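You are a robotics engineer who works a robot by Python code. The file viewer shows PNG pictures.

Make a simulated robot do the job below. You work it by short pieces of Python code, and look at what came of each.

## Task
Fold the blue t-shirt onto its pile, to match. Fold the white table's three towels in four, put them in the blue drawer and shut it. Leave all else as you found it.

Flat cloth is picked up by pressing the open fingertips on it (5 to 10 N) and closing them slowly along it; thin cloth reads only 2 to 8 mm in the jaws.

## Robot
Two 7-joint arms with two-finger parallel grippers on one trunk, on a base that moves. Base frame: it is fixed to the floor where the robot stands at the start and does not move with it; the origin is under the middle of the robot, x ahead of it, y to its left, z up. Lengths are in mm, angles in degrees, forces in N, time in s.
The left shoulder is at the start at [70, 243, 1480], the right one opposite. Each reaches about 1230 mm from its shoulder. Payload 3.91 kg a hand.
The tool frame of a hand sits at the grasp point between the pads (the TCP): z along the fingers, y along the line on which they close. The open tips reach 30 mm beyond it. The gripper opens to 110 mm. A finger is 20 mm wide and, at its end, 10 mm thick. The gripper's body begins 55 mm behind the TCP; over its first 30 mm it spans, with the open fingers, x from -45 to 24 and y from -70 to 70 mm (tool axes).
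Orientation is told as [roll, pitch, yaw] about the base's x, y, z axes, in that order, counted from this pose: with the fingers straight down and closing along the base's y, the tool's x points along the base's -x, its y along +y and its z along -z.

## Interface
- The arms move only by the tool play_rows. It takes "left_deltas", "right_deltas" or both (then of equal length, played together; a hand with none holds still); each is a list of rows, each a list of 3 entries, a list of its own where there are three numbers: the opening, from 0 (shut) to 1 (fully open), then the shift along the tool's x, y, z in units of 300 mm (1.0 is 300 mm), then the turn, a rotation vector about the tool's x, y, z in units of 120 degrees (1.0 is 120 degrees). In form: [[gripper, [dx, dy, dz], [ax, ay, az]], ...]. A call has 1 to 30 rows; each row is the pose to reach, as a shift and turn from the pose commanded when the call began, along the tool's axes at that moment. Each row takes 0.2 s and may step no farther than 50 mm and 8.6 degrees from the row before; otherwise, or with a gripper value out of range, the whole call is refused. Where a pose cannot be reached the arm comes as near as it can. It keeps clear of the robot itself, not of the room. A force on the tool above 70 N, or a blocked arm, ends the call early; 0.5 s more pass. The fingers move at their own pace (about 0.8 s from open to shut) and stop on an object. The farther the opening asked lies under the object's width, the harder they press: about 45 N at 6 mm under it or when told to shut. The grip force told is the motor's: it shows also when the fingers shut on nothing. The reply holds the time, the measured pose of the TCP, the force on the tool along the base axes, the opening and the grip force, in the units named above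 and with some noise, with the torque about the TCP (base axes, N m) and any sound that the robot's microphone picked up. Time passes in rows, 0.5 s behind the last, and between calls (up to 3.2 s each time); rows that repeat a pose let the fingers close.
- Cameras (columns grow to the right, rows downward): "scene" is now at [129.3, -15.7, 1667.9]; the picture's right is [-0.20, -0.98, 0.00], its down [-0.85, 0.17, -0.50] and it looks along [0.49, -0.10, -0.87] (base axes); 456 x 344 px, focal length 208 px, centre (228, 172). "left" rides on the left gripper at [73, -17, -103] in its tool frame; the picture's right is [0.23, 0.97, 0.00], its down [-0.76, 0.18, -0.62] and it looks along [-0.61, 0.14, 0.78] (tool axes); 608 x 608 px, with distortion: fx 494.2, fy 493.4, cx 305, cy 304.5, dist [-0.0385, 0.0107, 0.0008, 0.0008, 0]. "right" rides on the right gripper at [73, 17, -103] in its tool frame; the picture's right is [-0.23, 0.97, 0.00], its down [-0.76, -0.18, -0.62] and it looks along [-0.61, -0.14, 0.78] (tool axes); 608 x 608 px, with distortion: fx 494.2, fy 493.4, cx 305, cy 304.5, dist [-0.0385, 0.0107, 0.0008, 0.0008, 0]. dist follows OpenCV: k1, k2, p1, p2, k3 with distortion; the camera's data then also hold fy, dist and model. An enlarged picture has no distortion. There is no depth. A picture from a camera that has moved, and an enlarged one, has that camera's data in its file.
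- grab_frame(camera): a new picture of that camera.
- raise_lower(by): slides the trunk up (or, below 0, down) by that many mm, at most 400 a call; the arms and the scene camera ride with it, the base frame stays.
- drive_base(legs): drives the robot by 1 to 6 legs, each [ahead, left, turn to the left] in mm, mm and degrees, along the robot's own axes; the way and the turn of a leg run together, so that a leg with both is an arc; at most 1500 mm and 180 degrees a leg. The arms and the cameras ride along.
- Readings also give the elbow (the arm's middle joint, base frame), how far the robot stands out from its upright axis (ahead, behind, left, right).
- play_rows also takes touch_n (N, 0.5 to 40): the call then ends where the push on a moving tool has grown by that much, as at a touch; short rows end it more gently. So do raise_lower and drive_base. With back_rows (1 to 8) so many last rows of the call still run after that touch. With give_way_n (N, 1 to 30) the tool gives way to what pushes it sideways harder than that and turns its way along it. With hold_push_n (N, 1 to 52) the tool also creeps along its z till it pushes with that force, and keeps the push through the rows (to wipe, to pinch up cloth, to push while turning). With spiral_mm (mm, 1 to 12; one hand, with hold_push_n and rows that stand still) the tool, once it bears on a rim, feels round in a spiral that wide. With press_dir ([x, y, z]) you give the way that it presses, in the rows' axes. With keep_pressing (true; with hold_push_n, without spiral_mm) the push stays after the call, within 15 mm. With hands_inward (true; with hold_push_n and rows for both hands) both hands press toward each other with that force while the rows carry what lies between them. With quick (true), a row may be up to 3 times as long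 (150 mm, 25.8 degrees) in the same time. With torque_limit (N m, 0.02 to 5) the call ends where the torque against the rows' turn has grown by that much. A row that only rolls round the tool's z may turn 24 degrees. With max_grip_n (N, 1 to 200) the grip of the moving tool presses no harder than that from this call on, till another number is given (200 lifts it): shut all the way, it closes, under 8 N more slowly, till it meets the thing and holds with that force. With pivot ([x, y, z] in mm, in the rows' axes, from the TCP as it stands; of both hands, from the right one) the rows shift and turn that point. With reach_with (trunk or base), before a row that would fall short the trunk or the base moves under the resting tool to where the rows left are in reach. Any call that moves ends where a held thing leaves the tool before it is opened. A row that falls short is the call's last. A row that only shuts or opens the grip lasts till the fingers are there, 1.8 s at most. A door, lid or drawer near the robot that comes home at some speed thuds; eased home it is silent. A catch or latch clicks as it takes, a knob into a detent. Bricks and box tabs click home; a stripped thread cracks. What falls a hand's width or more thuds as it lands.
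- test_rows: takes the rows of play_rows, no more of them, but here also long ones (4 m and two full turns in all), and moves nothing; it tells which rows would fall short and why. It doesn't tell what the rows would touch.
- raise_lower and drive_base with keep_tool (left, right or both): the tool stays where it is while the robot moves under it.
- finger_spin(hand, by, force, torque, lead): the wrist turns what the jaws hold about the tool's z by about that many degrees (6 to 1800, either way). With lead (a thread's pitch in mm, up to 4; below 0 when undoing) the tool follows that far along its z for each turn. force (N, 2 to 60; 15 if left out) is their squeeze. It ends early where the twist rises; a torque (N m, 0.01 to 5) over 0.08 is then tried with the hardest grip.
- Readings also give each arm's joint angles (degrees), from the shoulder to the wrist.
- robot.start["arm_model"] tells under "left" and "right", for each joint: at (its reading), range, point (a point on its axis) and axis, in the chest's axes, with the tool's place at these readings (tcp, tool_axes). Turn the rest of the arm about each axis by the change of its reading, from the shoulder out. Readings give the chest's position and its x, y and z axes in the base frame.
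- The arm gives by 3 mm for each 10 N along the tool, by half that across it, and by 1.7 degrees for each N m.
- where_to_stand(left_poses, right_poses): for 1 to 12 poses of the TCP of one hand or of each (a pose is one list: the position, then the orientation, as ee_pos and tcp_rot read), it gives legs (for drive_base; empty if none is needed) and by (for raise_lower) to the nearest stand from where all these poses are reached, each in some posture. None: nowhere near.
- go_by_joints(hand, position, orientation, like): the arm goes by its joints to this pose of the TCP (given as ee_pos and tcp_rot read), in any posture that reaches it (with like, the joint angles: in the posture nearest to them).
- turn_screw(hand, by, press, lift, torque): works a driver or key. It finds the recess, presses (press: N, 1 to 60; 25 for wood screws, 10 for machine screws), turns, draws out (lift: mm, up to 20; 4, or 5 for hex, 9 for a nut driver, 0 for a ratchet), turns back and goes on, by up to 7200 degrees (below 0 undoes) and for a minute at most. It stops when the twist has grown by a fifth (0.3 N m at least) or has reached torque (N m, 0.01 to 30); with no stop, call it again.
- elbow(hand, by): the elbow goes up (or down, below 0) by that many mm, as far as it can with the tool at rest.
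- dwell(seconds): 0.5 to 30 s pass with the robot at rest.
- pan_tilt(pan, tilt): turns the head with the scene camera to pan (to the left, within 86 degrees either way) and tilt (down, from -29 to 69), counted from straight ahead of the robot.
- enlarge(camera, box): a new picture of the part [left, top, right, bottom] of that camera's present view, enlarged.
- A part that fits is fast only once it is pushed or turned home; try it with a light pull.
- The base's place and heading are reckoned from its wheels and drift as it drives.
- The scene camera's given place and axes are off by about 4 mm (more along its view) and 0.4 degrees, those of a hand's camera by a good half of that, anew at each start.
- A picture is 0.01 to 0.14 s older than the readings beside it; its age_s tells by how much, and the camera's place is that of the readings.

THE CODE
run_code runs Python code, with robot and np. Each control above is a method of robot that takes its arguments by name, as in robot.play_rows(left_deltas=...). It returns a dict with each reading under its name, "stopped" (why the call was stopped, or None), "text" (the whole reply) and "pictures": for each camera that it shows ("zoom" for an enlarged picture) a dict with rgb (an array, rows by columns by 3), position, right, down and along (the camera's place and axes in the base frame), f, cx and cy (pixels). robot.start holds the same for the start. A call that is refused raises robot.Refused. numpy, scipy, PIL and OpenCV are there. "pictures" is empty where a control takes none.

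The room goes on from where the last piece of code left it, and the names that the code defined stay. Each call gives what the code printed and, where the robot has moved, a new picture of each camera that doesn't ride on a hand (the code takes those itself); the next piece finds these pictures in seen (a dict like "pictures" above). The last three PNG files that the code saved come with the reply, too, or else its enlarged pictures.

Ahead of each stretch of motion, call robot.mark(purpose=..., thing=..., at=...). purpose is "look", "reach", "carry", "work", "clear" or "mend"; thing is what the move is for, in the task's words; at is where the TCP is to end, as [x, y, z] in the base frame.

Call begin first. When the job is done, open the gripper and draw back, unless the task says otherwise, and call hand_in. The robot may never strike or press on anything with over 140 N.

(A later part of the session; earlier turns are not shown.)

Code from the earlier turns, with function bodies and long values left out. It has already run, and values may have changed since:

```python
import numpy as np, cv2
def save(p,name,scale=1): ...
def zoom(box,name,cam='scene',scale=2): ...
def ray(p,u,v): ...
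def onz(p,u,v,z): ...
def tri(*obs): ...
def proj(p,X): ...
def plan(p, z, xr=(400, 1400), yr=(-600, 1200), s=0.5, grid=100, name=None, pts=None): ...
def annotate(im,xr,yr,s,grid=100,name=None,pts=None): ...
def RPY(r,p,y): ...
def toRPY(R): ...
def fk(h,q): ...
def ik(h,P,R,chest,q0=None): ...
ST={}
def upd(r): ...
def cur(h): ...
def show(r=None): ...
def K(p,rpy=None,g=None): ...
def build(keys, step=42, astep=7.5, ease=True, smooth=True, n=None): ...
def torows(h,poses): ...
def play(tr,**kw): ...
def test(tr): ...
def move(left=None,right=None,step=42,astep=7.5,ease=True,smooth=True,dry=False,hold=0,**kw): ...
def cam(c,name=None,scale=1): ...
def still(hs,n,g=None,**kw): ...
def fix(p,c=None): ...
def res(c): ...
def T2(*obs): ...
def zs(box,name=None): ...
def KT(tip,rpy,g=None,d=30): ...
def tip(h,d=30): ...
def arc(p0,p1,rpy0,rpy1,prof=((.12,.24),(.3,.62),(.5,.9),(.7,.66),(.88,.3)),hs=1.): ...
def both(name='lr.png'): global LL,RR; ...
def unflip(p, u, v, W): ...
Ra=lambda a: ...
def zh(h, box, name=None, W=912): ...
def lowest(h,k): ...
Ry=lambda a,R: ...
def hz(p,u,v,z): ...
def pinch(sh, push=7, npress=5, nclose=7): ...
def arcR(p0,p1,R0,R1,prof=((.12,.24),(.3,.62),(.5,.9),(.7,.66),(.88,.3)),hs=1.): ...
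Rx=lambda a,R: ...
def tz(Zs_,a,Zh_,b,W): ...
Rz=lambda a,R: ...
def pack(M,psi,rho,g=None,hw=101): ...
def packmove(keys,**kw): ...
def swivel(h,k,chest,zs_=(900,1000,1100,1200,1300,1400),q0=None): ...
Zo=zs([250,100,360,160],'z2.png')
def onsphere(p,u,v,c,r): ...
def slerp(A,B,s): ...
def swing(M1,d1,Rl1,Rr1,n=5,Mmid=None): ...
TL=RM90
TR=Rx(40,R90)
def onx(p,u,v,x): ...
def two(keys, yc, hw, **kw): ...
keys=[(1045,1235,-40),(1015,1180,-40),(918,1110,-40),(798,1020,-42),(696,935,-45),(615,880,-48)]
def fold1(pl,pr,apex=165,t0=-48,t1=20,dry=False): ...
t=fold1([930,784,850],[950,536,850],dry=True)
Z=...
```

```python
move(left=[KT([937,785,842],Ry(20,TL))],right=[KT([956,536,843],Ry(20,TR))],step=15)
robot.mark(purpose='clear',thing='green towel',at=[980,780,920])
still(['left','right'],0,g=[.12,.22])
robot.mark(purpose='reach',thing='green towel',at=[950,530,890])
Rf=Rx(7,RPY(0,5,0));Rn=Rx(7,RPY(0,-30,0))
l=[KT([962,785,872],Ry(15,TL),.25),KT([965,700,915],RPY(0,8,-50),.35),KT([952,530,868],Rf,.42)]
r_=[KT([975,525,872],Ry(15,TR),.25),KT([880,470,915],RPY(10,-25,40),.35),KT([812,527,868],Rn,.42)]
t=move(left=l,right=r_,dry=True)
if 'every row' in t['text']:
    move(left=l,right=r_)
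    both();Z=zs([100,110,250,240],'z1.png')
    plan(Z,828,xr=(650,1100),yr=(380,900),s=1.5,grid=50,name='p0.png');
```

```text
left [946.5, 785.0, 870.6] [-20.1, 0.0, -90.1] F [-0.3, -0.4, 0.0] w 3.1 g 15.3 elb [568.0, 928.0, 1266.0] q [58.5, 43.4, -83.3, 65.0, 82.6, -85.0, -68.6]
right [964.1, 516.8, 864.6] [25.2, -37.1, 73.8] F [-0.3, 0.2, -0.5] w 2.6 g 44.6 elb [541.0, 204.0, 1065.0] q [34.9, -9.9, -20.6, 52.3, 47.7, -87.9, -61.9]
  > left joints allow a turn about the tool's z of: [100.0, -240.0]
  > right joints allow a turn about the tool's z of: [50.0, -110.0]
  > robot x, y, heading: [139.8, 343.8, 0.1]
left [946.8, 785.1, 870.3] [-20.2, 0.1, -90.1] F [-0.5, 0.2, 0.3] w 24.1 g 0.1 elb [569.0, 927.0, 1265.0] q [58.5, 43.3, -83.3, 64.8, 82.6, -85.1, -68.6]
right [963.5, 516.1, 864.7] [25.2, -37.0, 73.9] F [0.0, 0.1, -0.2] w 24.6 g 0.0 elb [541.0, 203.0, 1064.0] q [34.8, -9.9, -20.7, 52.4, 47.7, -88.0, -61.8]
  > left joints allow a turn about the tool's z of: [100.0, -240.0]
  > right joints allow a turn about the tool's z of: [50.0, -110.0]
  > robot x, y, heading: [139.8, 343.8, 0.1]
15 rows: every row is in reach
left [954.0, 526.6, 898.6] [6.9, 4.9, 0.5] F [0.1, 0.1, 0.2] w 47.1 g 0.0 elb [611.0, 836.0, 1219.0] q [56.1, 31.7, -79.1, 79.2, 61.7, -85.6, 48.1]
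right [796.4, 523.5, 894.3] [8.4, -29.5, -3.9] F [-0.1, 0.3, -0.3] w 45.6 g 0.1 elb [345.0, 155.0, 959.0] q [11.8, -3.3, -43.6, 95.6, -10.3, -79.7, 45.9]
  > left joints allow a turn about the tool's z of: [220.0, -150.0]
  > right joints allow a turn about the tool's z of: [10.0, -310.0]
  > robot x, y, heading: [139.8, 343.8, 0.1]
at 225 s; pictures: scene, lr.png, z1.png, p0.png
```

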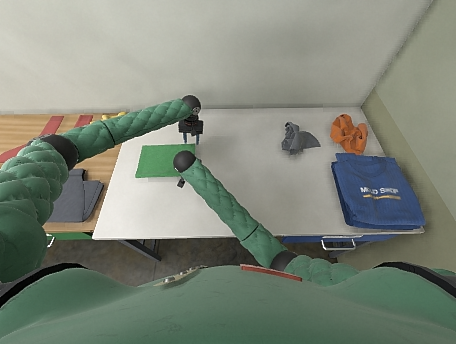

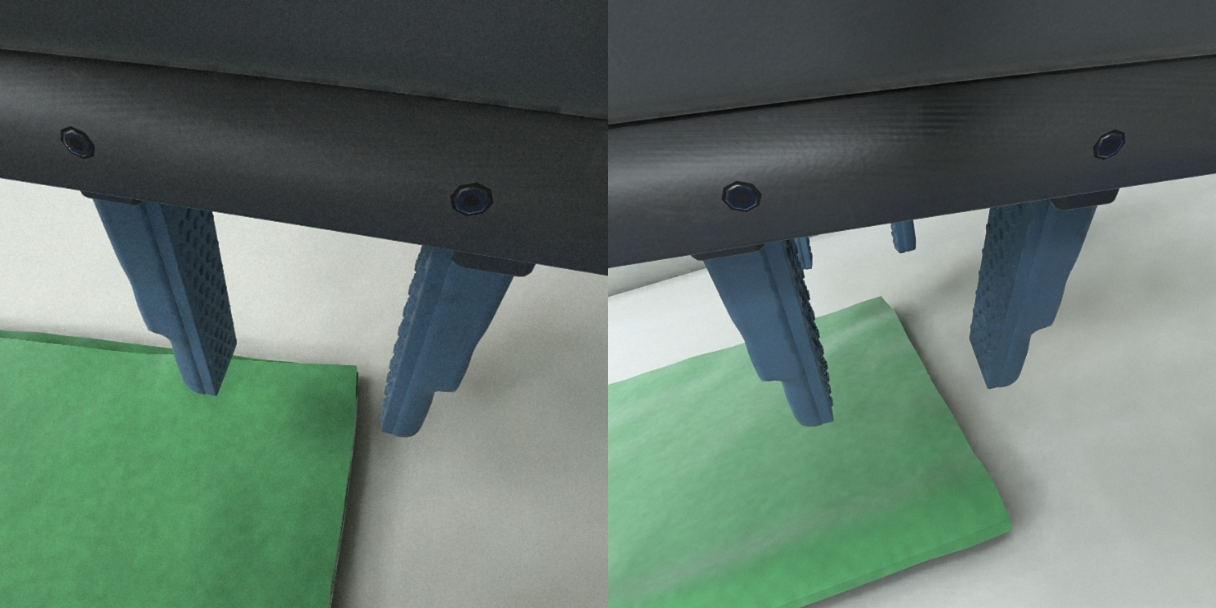

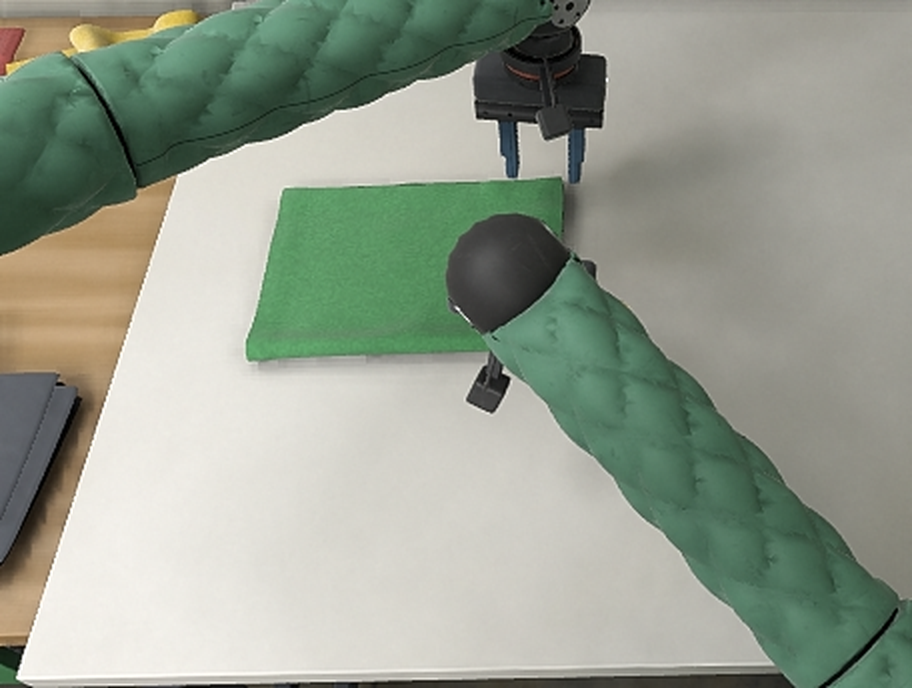

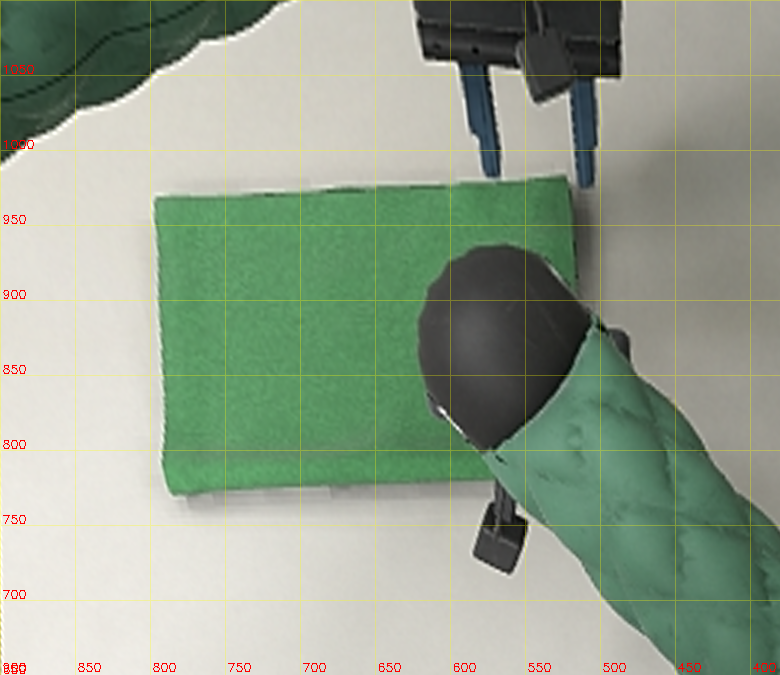

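```python
a=hz(LL,357,366,829);b=hz(RR,1011-608,531,830);print(a,hz(LL,332,600,827),b,hz(RR,880-608,297,829))
ye=lambda x:b[1]+(a[1]-b[1])*(x-b[0])/(a[0]-b[0])
move(left=[KT([953,ye(953)+18,832],Rf,.42)],right=[KT([810,ye(810)+18,835],Rn,.42)],step=20)
robot.mark(purpose='work',thing='green towel',at=[955,552,856])
pinch({'left':[0,17,0],'right':[0,17,0]},push=6,npress=4,nclose=7)
both()
```

```text
[980.4 520.1 829. ] [898.6 514.2 827. ] [780.  512.7 830. ] [985.4 522.4 829. ]
left [956.3, 533.3, 860.7] [7.3, 5.0, 1.0] F [0.1, 0.0, 0.1] w 47.1 g 0.1 elb [607.0, 826.0, 1204.0] q [54.4, 30.5, -79.3, 75.4, 60.3, -83.3, 46.8]
right [796.1, 529.1, 860.5] [7.8, -30.0, -4.1] F [-0.2, 0.2, 0.6] w 45.6 g 0.0 elb [339.0, 159.0, 958.0] q [11.2, -3.8, -44.1, 91.9, -12.2, -76.2, 47.3]
  > left joints allow a turn about the tool's z of: [220.0, -150.0]
  > right joints allow a turn about the tool's z of: [10.0, -310.0]
  > robot x, y, heading: [139.8, 343.8, 0.1]
left [956.1, 550.2, 856.7] [7.2, 4.7, 1.0] F [0.7, -1.1, 5.7] w 7.9 g 26.1 elb [602.0, 834.0, 1204.0] q [53.9, 31.5, -78.9, 75.1, 60.2, -82.5, 45.7]
right [800.3, 546.5, 855.9] [7.9, -30.3, -4.1] F [0.1, -1.4, 7.1] w 8.5 g 24.1 elb [345.0, 174.0, 961.0] q [11.8, -5.3, -44.4, 89.3, -13.1, -75.1, 47.9]
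  > left joints allow a turn about the tool's z of: [220.0, -150.0]
  > right joints allow a turn about the tool's z of: [0.0, -310.0]
  > robot x, y, heading: [139.8, 343.8, 0.1]
at 229 s; pictures: scene, lr.png
```

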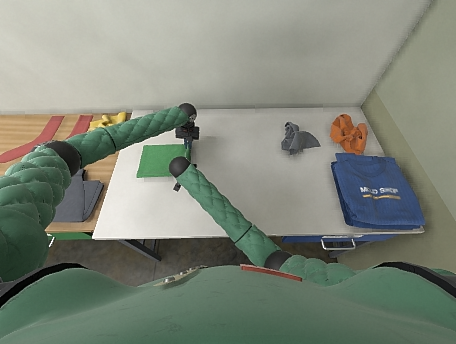

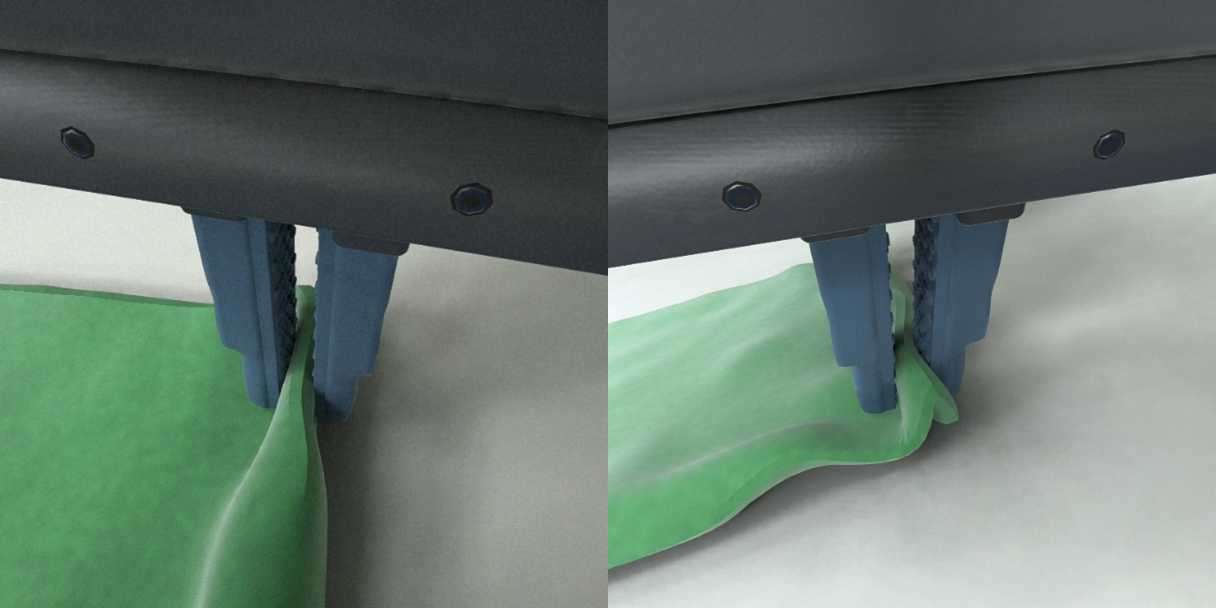

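```python
a,b=tip('left'),tip('right');print(a,b)
Rf0=RPY(0,5,0);Rn0=RPY(0,-30,0)
move(left=[KT(a+[0,25,45],Rx(5,Rf0)),KT([a[0]-3,645,920],Rx(-3,Rf0))],right=[KT(b+[0,25,45],Rx(5,Rn0)),KT([b[0]-3,642,920],Rx(-3,Rn0))],step=22)
both();Z=zs([125,115,215,190],'z1.png')
```

```text
[953.59597847 553.9168619  827.0366419 ] [815.54862134 549.5408812  830.2439561 ]
left [953.4, 648.2, 947.7] [-3.1, 5.2, -0.3] F [-0.5, 0.2, -0.4] w 7.7 g 24.8 elb [556.0, 929.0, 1249.0] q [54.6, 43.4, -72.1, 83.6, 71.0, -81.9, 37.3]
right [797.8, 644.9, 942.7] [-3.3, -29.6, 1.7] F [0.2, 0.4, 0.0] w 7.5 g 20.4 elb [468.0, 211.0, 1018.0] q [27.3, -8.7, -60.3, 84.7, -7.9, -92.7, 59.0]
  > left joints allow a turn about the tool's z of: [210.0, -140.0]
  > right joints allow a turn about the tool's z of: [0.0, -290.0]
  > robot x, y, heading: [139.8, 343.9, 0.1]
at 232 s; pictures: scene, lr.png, z1.png
```

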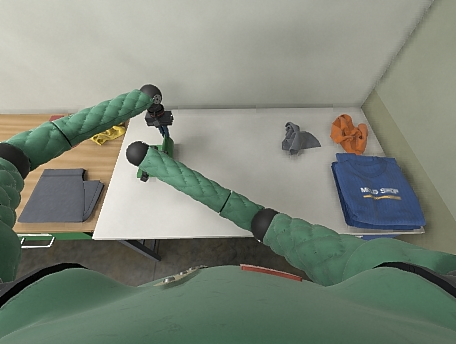

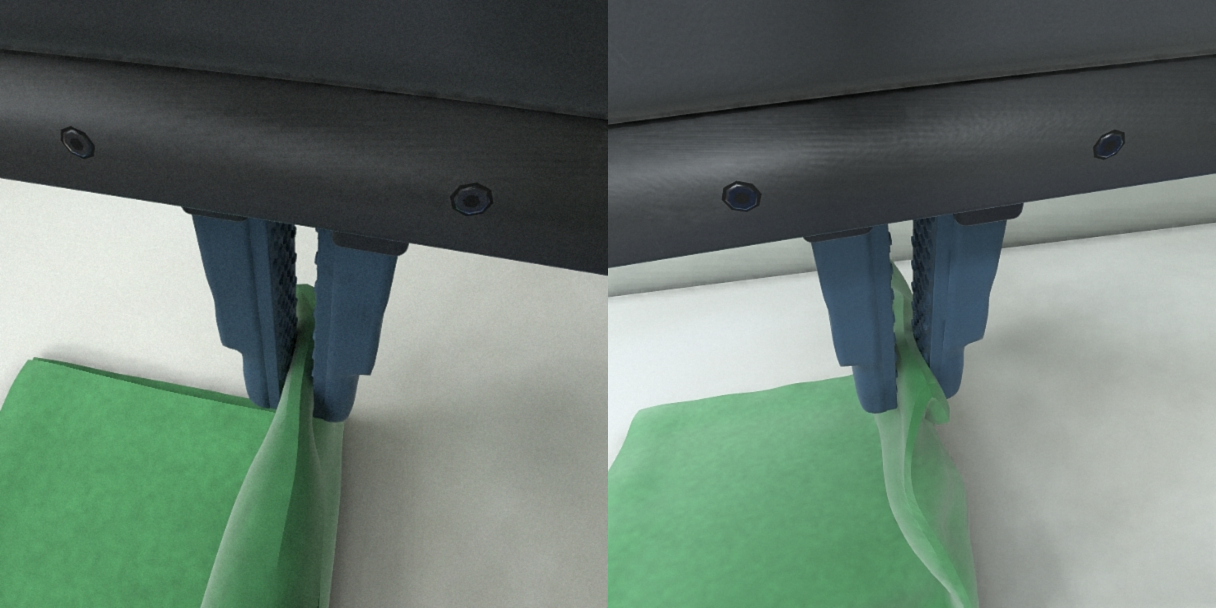

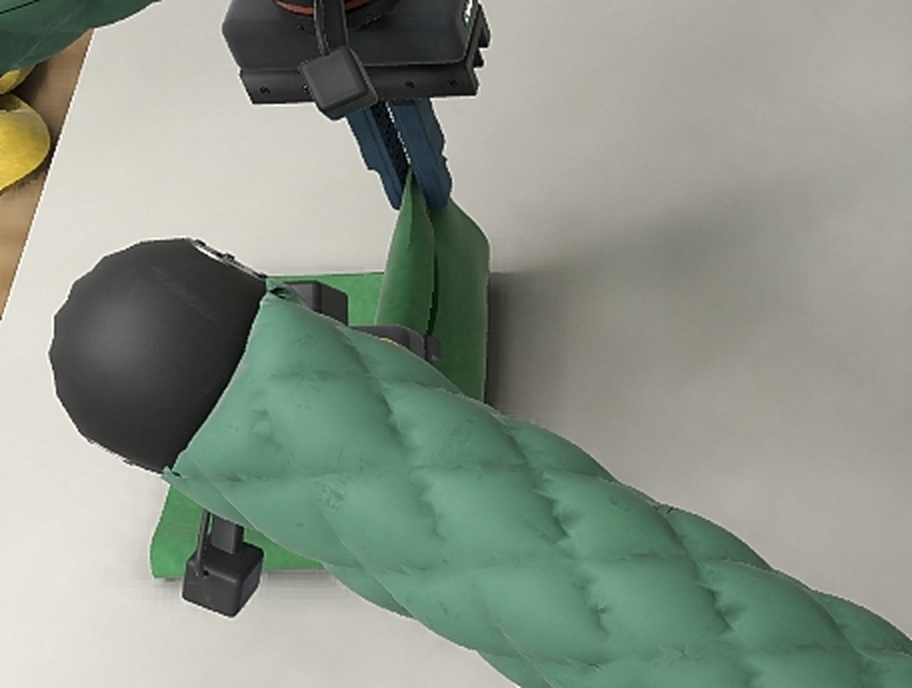

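```python
l=[KT([947,705,890],Rx(-12,Rf0)),KT([944,748,852],Rx(-20,Rf0))]
r_=[KT([810,702,892],Rx(-12,Rn0)),KT([807,744,855],Rx(-20,Rn0))]
t=move(left=l,right=r_,dry=True)
if 'every row' in t['text']:
    move(left=l,right=r_,step=22)
    both();Z=zs([115,115,205,190],'z1.png')
```

```text
5 rows: right hand would fall short: row 4, 5 (row 4: the arm would meet the robot's body; short by 11.0 mm and 1.0 degrees; the last pose is in reach with the trunk moved by -400.0 mm; with reach_with the robot looks for a place from which the rows are in reach)
at 232 s; pictures: scene
```

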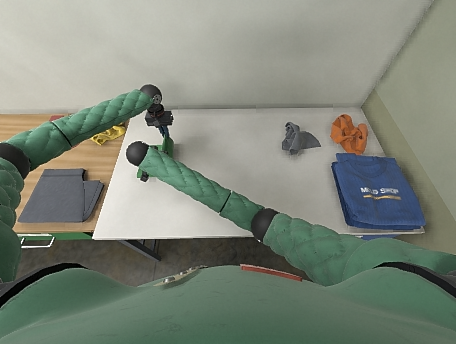

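```python
for ang in (-12,-8,-3):
    r_=[KT([810,702,892],Rx(ang*.7,RPY(0,-27,0))),KT([807,744,855],Rx(ang,RPY(0,-25,0)))]
    t=move(left=l,right=r_,dry=True)
    if 'every row' in t['text']: break
if 'every row' in t['text']:
    move(left=l,right=r_,step=22)
    both();Z=zs([115,115,205,190],'z1.png')
```

```text
5 rows: every row is in reach
left [947.0, 757.2, 880.7] [-19.7, 4.7, -1.9] F [-0.3, 0.1, -0.5] w 7.5 g 23.5 elb [501.0, 961.0, 1226.0] q [46.4, 47.9, -64.6, 72.8, 86.2, -71.8, 14.6]
right [794.8, 749.1, 881.1] [-13.4, -24.5, 5.4] F [0.0, 0.3, 0.0] w 7.5 g 20.3 elb [610.0, 303.0, 1180.0] q [53.6, -18.4, -96.0, 58.7, 30.0, -86.8, 83.7]
  > left joints allow a turn about the tool's z of: [180.0, -160.0]
  > right joints allow a turn about the tool's z of: [20.0, -90.0]
  > robot x, y, heading: [139.8, 343.8, 0.1]
at 235 s; pictures: scene, lr.png, z1.png
```

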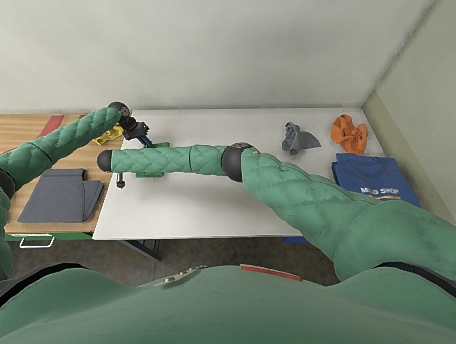

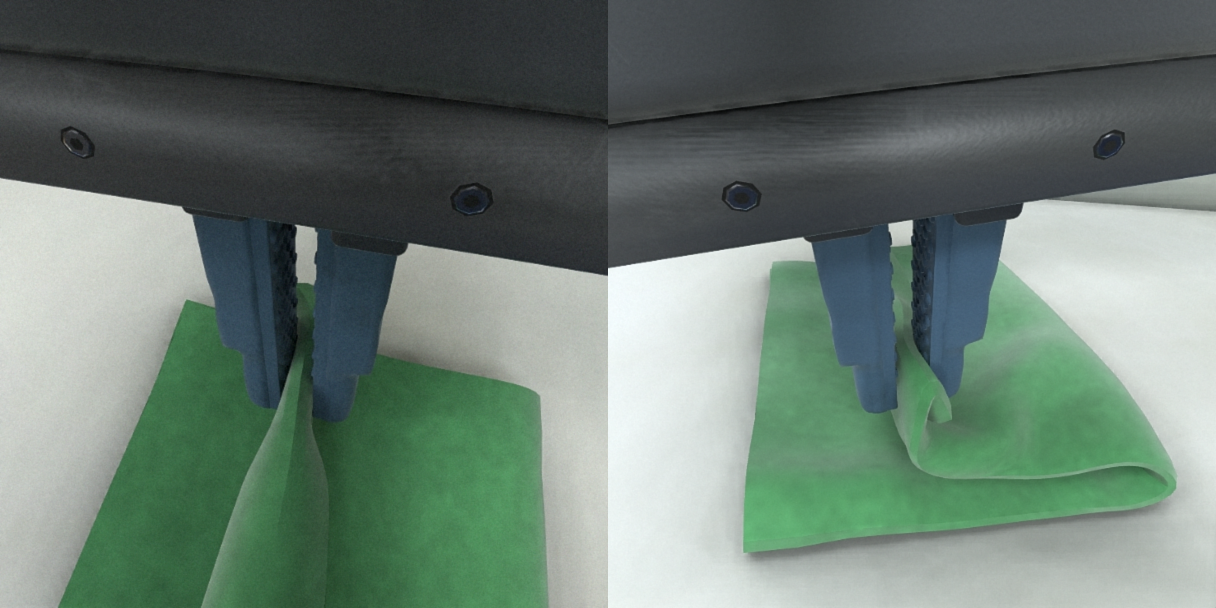

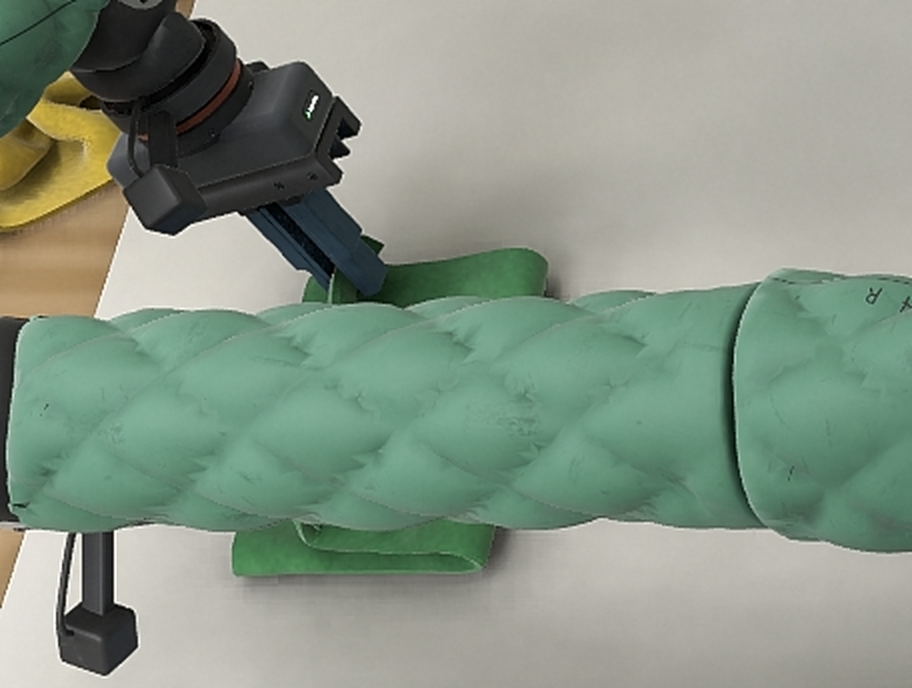

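```python
robot.mark(purpose='clear',thing='green towel',at=[945,790,930])
still(['left','right'],0,g=[.15,.27,.27])
l=[KT([944,775,853],Rx(-15,Rf0),.27),KT([944,800,875],Rx(-10,Rf0),.27),KT([950,780,940],Rx(-3,Rf0),.35)]
r_=[KT([807,770,856],Rx(-2,RPY(0,-25,0)),.27),KT([807,792,878],Rx(8,RPY(0,-25,0)),.27),KT([790,740,940],Rx(12,RPY(0,-25,0)),.35)]
t=move(left=l,right=r_,dry=True)
if 'every row' in t['text']:
    move(left=l,right=r_,step=22)
both()
```

```text
left [946.7, 758.3, 880.1] [-19.8, 4.8, -2.0] F [0.0, -0.2, -0.5] w 29.5 g 0.1 elb [501.0, 961.0, 1225.0] q [46.4, 47.8, -64.6, 72.6, 86.4, -71.9, 14.5]
right [794.3, 749.4, 881.2] [-13.4, -24.4, 5.5] F [0.0, 0.6, 0.2] w 29.6 g 0.2 elb [610.0, 303.0, 1180.0] q [53.6, -18.4, -96.0, 58.7, 30.0, -86.9, 83.6]
  > left joints allow a turn about the tool's z of: [180.0, -160.0]
  > right joints allow a turn about the tool's z of: [20.0, -90.0]
  > robot x, y, heading: [139.8, 343.8, 0.1]
6 rows: every row is in reach
left [952.2, 781.4, 970.0] [-3.1, 4.9, 0.0] F [0.1, 0.0, -0.1] w 37.4 g 0.1 elb [511.0, 985.0, 1279.0] q [54.2, 51.7, -69.4, 81.9, 74.3, -81.4, 27.5]
right [777.9, 734.5, 966.7] [13.0, -24.4, -5.4] F [-0.3, 0.2, 0.1] w 37.6 g 0.0 elb [639.0, 196.0, 1165.0] q [53.6, -6.5, -88.7, 81.9, 27.8, -78.2, 93.2]
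  > left joints allow a turn about the tool's z of: [200.0, -150.0]
  > right joints allow a turn about the tool's z of: [90.0, -220.0]
  > robot x, y, heading: [139.8, 343.9, 0.1]
at 238 s; pictures: scene, lr.png
```

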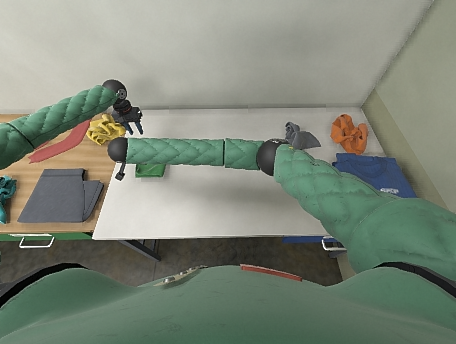

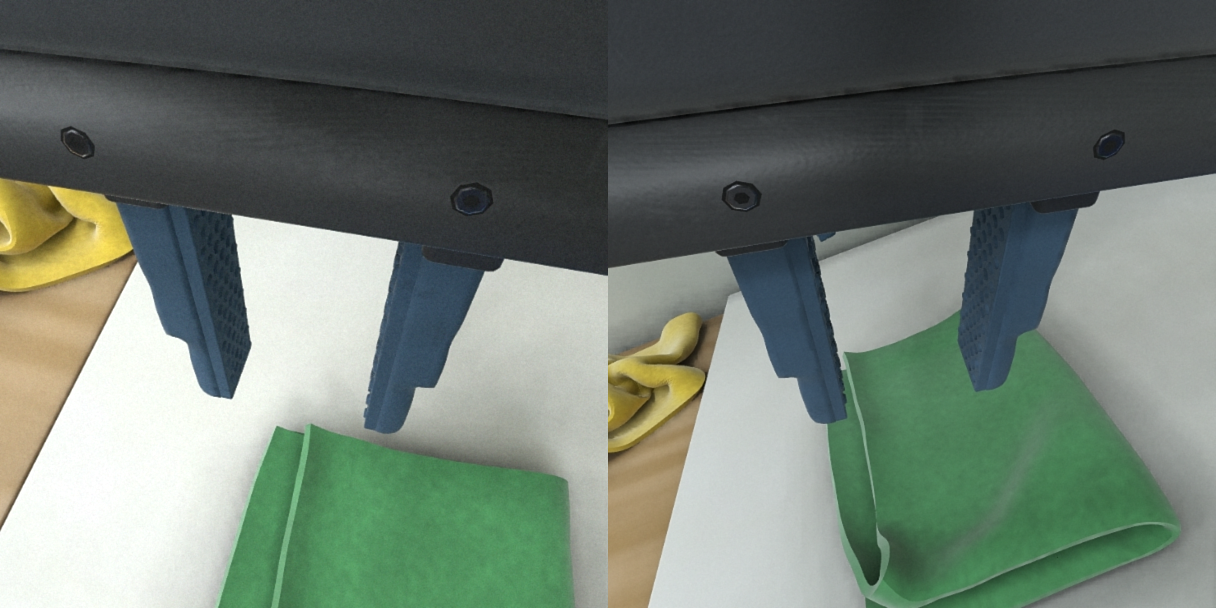

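```python
robot.mark(purpose='reach',thing='grey towel',at=[860,-40,990])
r_=[KT([790,400,975],RPY(5,-25,0),.36),KT([850,-30,960],RPY(0,-25,0),.36)]
t=move(right=r_,dry=True)
move(right=r_)
both();Z=zs([125,135,185,185],'z1.png');Zy=zs([270,110,330,165],'z2.png')
```

```text
20 rows: every row is in reach
left [952.1, 779.9, 970.6] [-3.0, 4.9, 0.0] F [0.0, 0.2, -0.1] w 37.4 g 0.1 elb [511.0, 985.0, 1278.0] q [54.1, 51.7, -69.3, 81.3, 74.6, -81.1, 26.9]
right [836.6, -30.8, 985.2] [0.3, -24.8, -0.1] F [-0.4, 0.3, 0.0] w 40.6 g 0.1 elb [431.0, -377.0, 1342.0] q [57.8, 65.0, -87.9, 112.9, 42.5, -56.6, 62.4]
  > right joints allow a turn about the tool's z of: [120.0, -260.0]
  > robot x, y, heading: [139.8, 343.8, 0.1]
at 243 s; pictures: scene, lr.png, z1.png, z2.png
```

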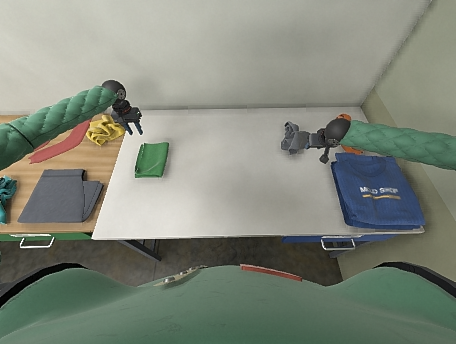

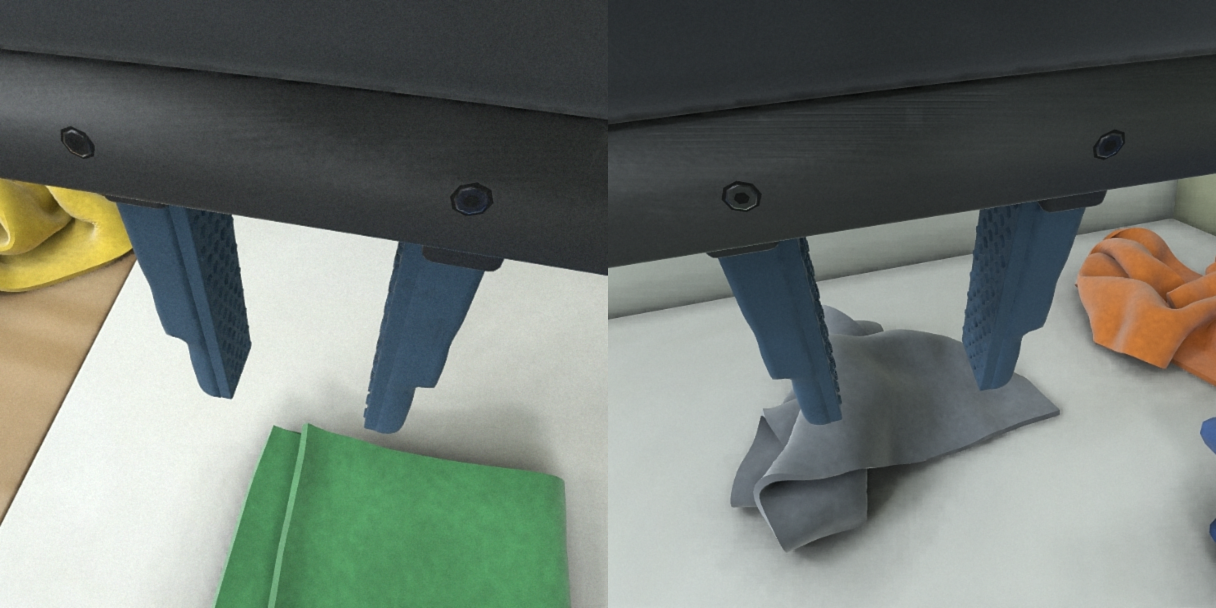

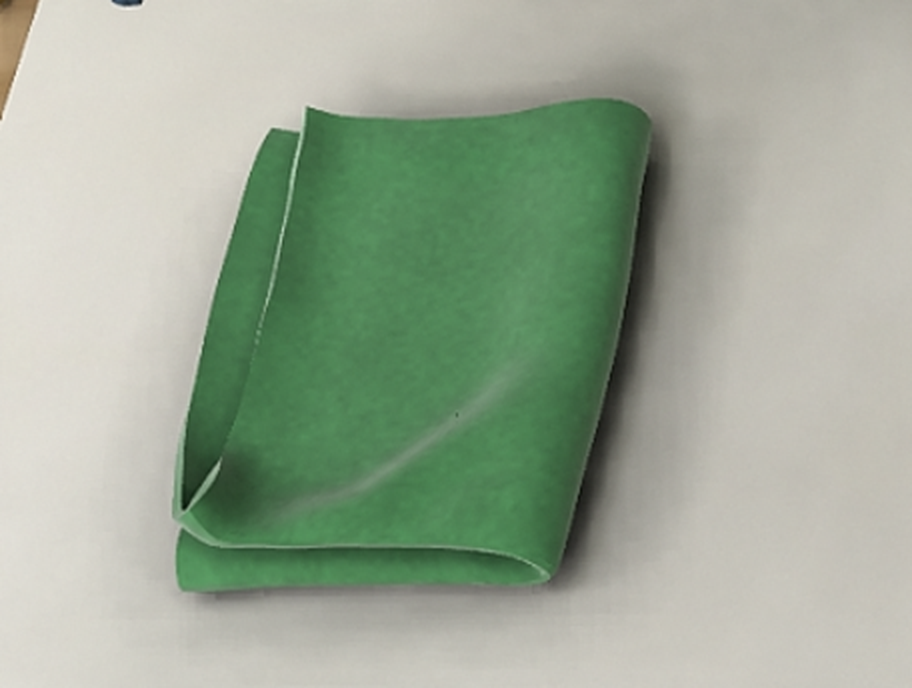

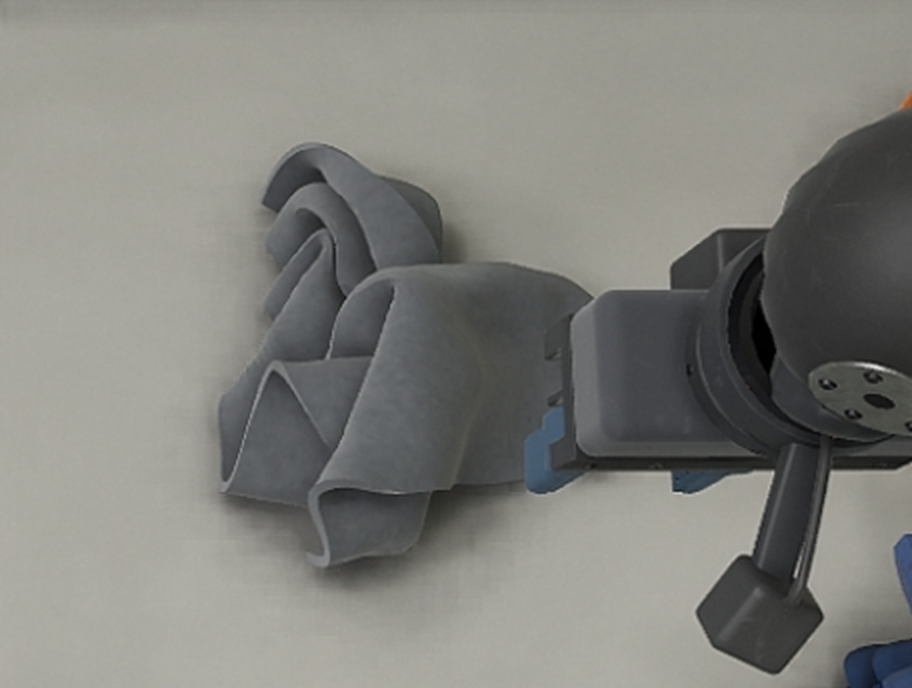

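```python
print(ST['stands out'])
print(tri((Z,307/2,107/2),unflip(LL,308,424,608)),tri((Z,272/2,129/2),unflip(LL,274,427,608)))
for z in (840,855,870): print(z,[onz(Z,u/2,v/2,z).round() for u,v in((182,516),(222,460),(260,335),(180,588),(550,578),(650,120))])
r=upd(robot.elbow(hand='right',by=-340));show(r);print(ST['stands out'])
```

```text
[890.0, 270.0, 740.0, 800.0]
(array([969.4, 777.1, 849.5]), [0.0, 0.0]) (array([967.6, 793.7, 839. ]), [0.0, 0.0])
840 [array([794., 786., 840.]), array([818., 778., 840.]), array([871., 776., 840.]), array([766., 780., 840.]), array([769., 655., 840.]), array([971., 651., 840.])]
855 [array([785., 778., 855.]), array([808., 770., 855.]), array([860., 769., 855.]), array([757., 772., 855.]), array([760., 649., 855.]), array([958., 645., 855.])]
870 [array([776., 770., 870.]), array([798., 762., 870.]), array([850., 761., 870.]), array([748., 764., 870.]), array([751., 643., 870.]), array([946., 640., 870.])]
left [952.2, 780.9, 969.9] [-3.1, 4.9, 0.0] F [0.3, 0.5, 0.2] w 37.4 g 0.1 elb [512.0, 984.0, 1278.0] q [54.1, 51.5, -69.3, 81.1, 74.6, -81.1, 26.8]
right [836.2, -29.3, 985.1] [0.2, -24.8, 0.0] F [0.0, 0.7, 0.3] w 40.6 g 0.0 elb [287.0, -142.0, 1001.0] q [4.8, 26.7, -5.3, 112.8, 23.0, -88.1, 14.5]
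  > robot x, y, heading: [139.8, 343.8, 0.1]
[890.0, 270.0, 740.0, 570.0]
at 247 s; pictures: scene
```

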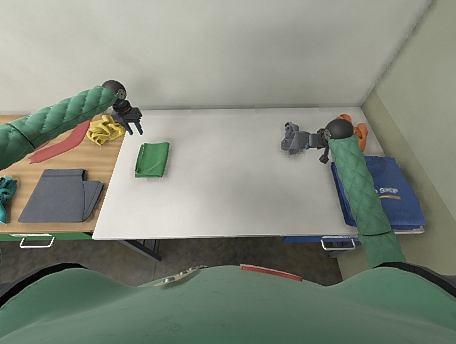

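```python
robot.mark(purpose='work',thing='green towel',at=[835,790,870])
Rs=RPY(0,0,-88)
l=[KT([860,745,905],RPY(0,0,-65),.7),KT([838,742,862],Rs,.75),KT([838,765,845],Rs,.75),KT([838,786,841],Rs,.75),KT([838,788,875],Rs,.75),KT([830,700,950],RPY(0,-10,-60),.6)]
t=move(left=l,dry=True)
if 'every row' in t['text']:
    move(left=l,step=25)
    robot.mark(purpose='reach',thing='grey towel',at=[850,220,990])
    move(left=[KT([850,230,960],RPY(0,-25,-50),.4)])
both();Z=zs([125,135,185,185],'z1.png');Zy=zs([270,110,330,165],'z2.png')
```

```text
19 rows: every row is in reach
left [827.3, 705.3, 980.2] [0.0, -9.9, -60.1] F [0.0, -0.1, -0.4] w 67.0 g 0.1 elb [434.0, 1044.0, 1304.0] q [49.9, 62.0, -73.7, 106.2, 69.4, -66.7, -16.8]
right [836.3, -28.9, 985.4] [0.2, -24.8, 0.0] F [-0.2, 0.5, -0.2] w 40.6 g 0.0 elb [288.0, -142.0, 1000.0] q [5.0, 26.7, -5.4, 112.7, 23.0, -88.2, 14.6]
  > left joints allow a turn about the tool's z of: [150.0, -190.0]
  > robot x, y, heading: [139.8, 343.8, 0.1]
left [842.7, 238.4, 987.9] [0.0, -25.2, -50.0] F [0.0, 0.0, -0.7] w 43.9 g 0.0 elb [604.0, 770.0, 1160.0] q [49.8, 24.1, -76.0, 102.3, 43.3, -69.7, 24.1]
right [836.3, -31.4, 984.5] [0.3, -24.8, -0.1] F [-0.1, 0.4, 0.2] w 40.6 g 0.1 elb [287.0, -142.0, 1001.0] q [4.9, 26.7, -5.4, 112.8, 22.9, -88.2, 14.6]
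  > left joints allow a turn about the tool's z of: [250.0, -190.0]
  > robot x, y, heading: [139.8, 343.8, 0.1]
at 256 s; pictures: scene, lr.png, z1.png, z2.png
```

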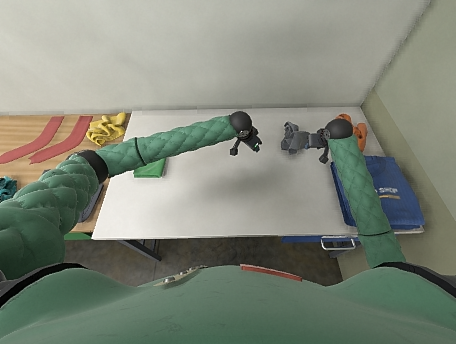

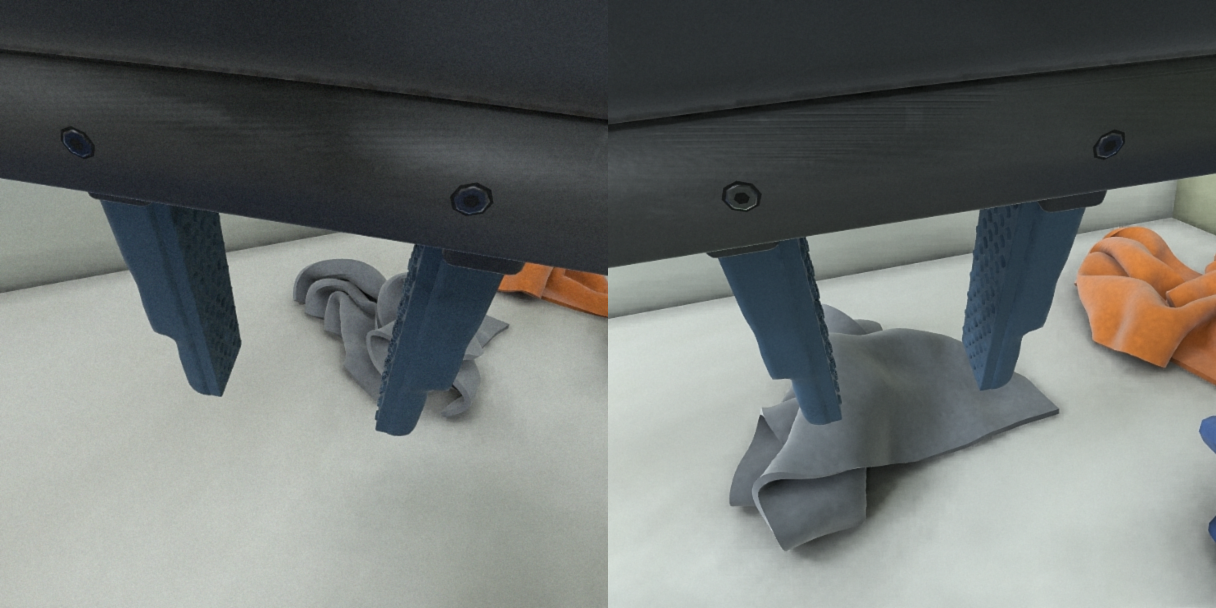

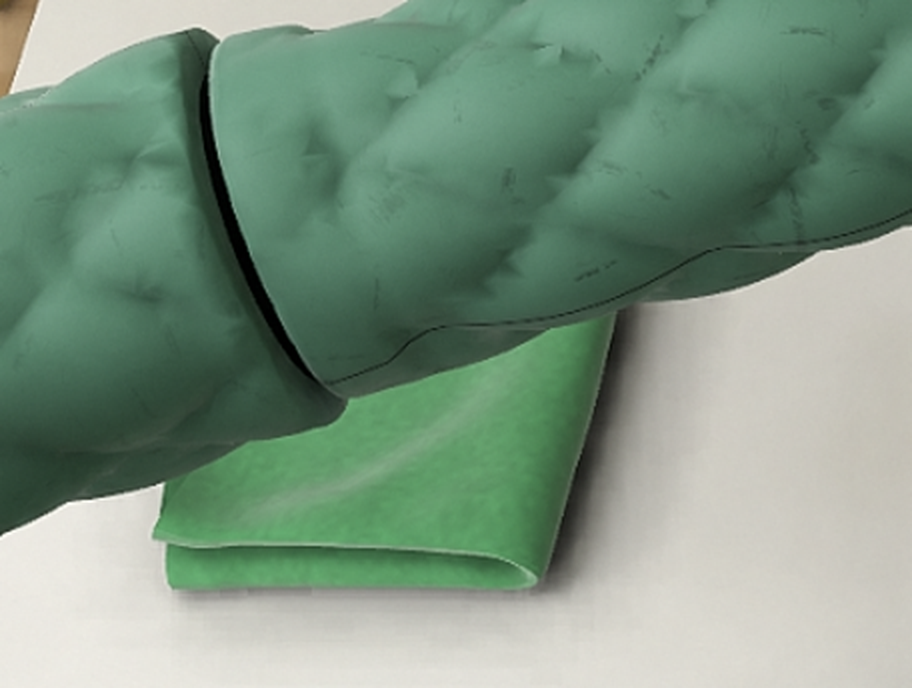

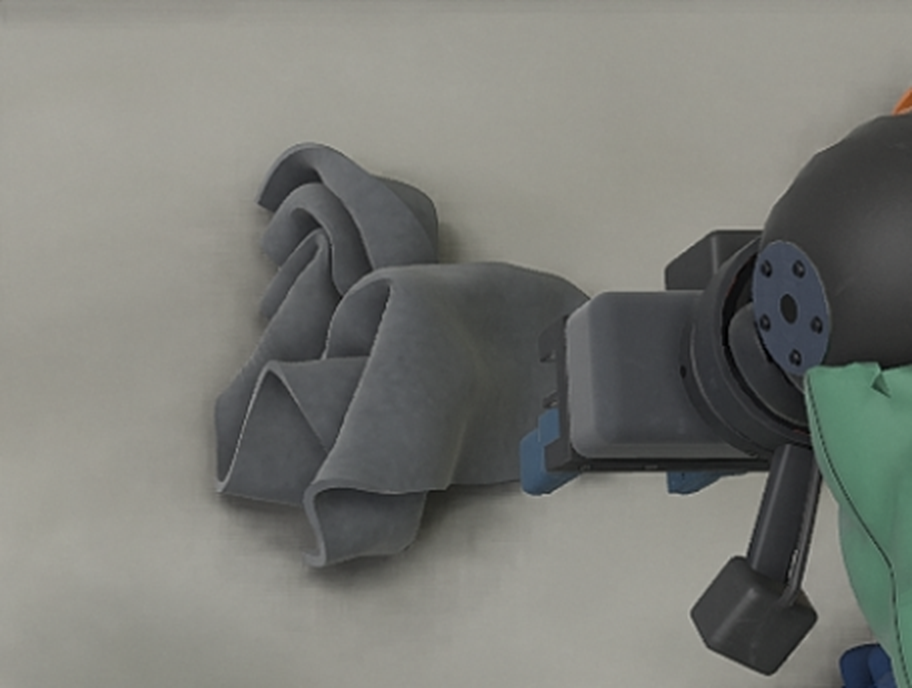

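```python
ZR=zh('right',[330,290,490,450],'z2.png')
print(tri(unflip(RR,1058-608,409,608),unflip(LL,509,326,608)))
print(hz(RR,1058-608,409,825),hz(RR,1015-608,372,825),hz(RR,990-608,433,827), onz(Zo,390/2,443/2,825), onz(Zo,366/2,395/2,826))
plan(Zo,828,xr=(860,1220),yr=(-450,120),s=1.8,grid=50,name='p0.png');
```

```text
(array([ 958.5, -140.7,  827.3]), [2.0, 2.0])
[ 963.9 -143.1  825. ] [1012.6 -132.7  825. ] [954.5 -91.9 827. ] [ 962.51020544 -143.36320048  825.        ] [1002.57226412 -134.39234958  826.        ]
at 256 s; pictures: z2.png, p0.png
```

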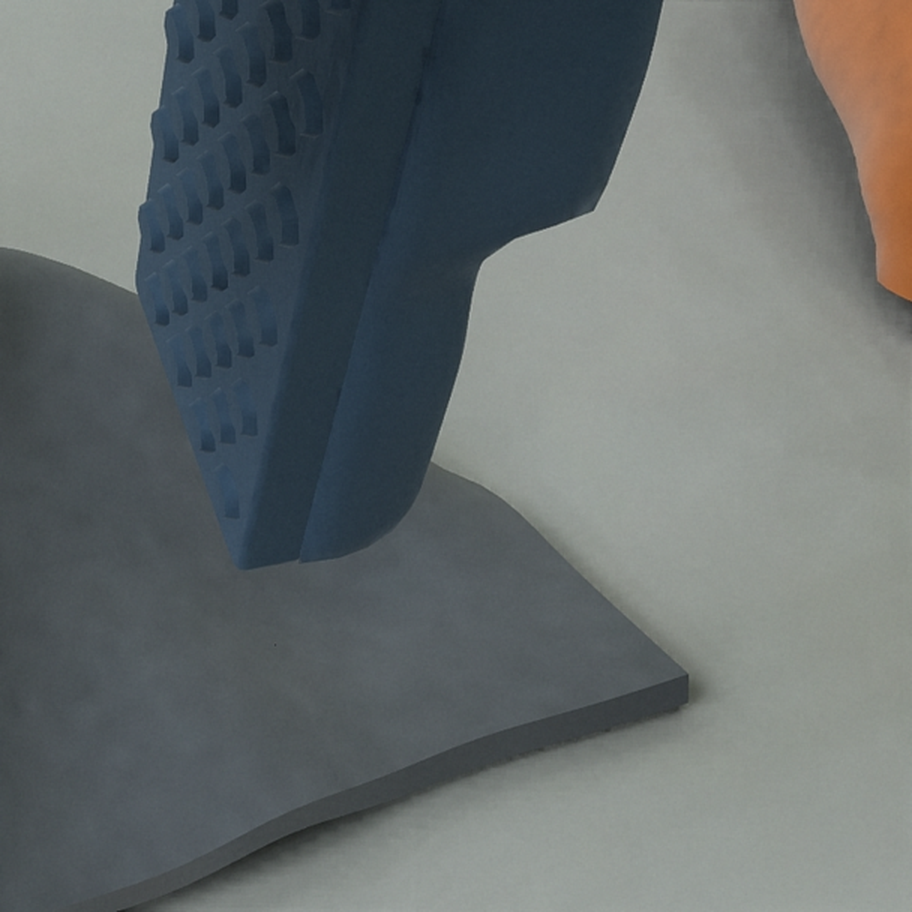

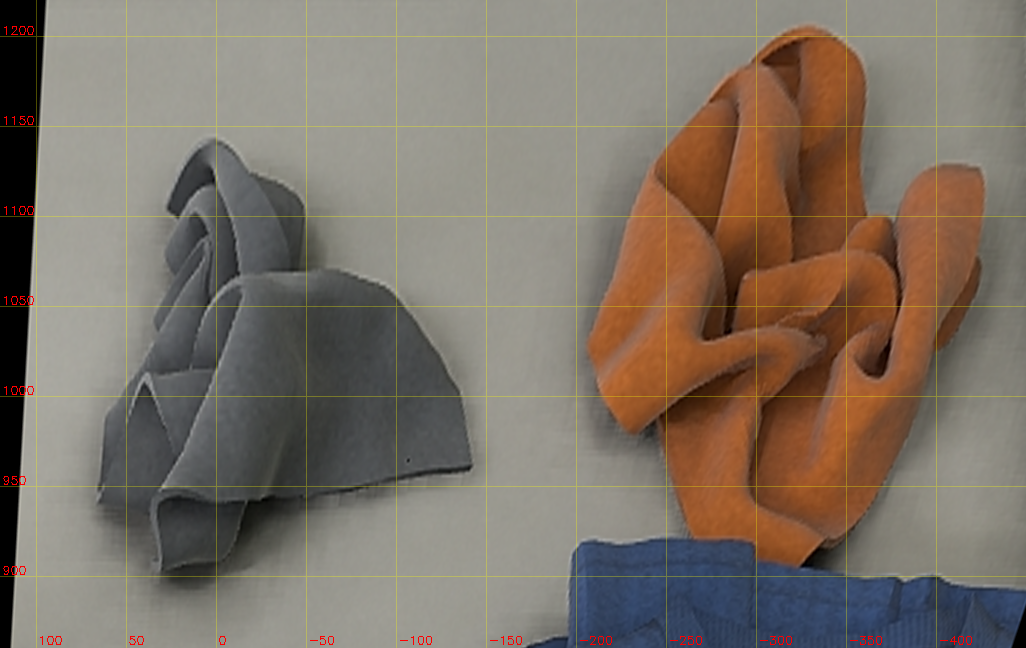

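```python
b=np.array([.57,.82,0]);Rg=Rz(-35,Rx(5,RPY(0,-8,0)))
move(right=[KT([945,-110,890],slerp(cur('right')[1],Rg,.7),.36),KT([973,-129,850],Rg,.36),KT([973,-129,829],Rg,.36)],step=32)
robot.mark(purpose='work',thing='grey towel',at=[980,-113,853])
pinch({'right':16*b},push=6,npress=4,nclose=7);print(ST['stands out'])
both()
```

```text
left [842.6, 238.9, 987.6] [-0.1, -25.2, -50.0] F [0.0, 0.0, -0.9] w 43.9 g 0.0 elb [603.0, 771.0, 1160.0] q [49.8, 24.1, -76.0, 102.5, 43.2, -69.8, 24.2]
right [968.8, -128.4, 859.9] [5.4, -8.3, -35.9] F [0.3, 0.5, 0.5] w 40.6 g 0.2 elb [430.0, -77.0, 1018.0] q [21.3, 18.9, -0.2, 76.5, 18.1, -87.9, 31.3]
  > right joints allow a turn about the tool's z of: [180.0, -230.0]
  > robot x, y, heading: [139.8, 343.8, 0.1]
left [842.5, 239.0, 987.6] [-0.1, -25.2, -50.0] F [0.0, -0.1, -1.0] w 43.9 g 0.2 elb [603.0, 771.0, 1160.0] q [49.8, 24.1, -76.1, 102.4, 43.2, -69.8, 24.2]
right [979.7, -116.5, 853.1] [5.4, -8.1, -35.8] F [-0.9, -0.8, 5.7] w 4.8 g 9.9 elb [441.0, -69.0, 1020.0] q [22.6, 18.0, -1.0, 74.3, 17.5, -87.1, 31.5]
  > right joints allow a turn about the tool's z of: [170.0, -230.0]
  > robot x, y, heading: [139.8, 343.8, 0.1]
[880.0, 270.0, 510.0, 520.0]
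at 261 s; pictures: scene, lr.png
```

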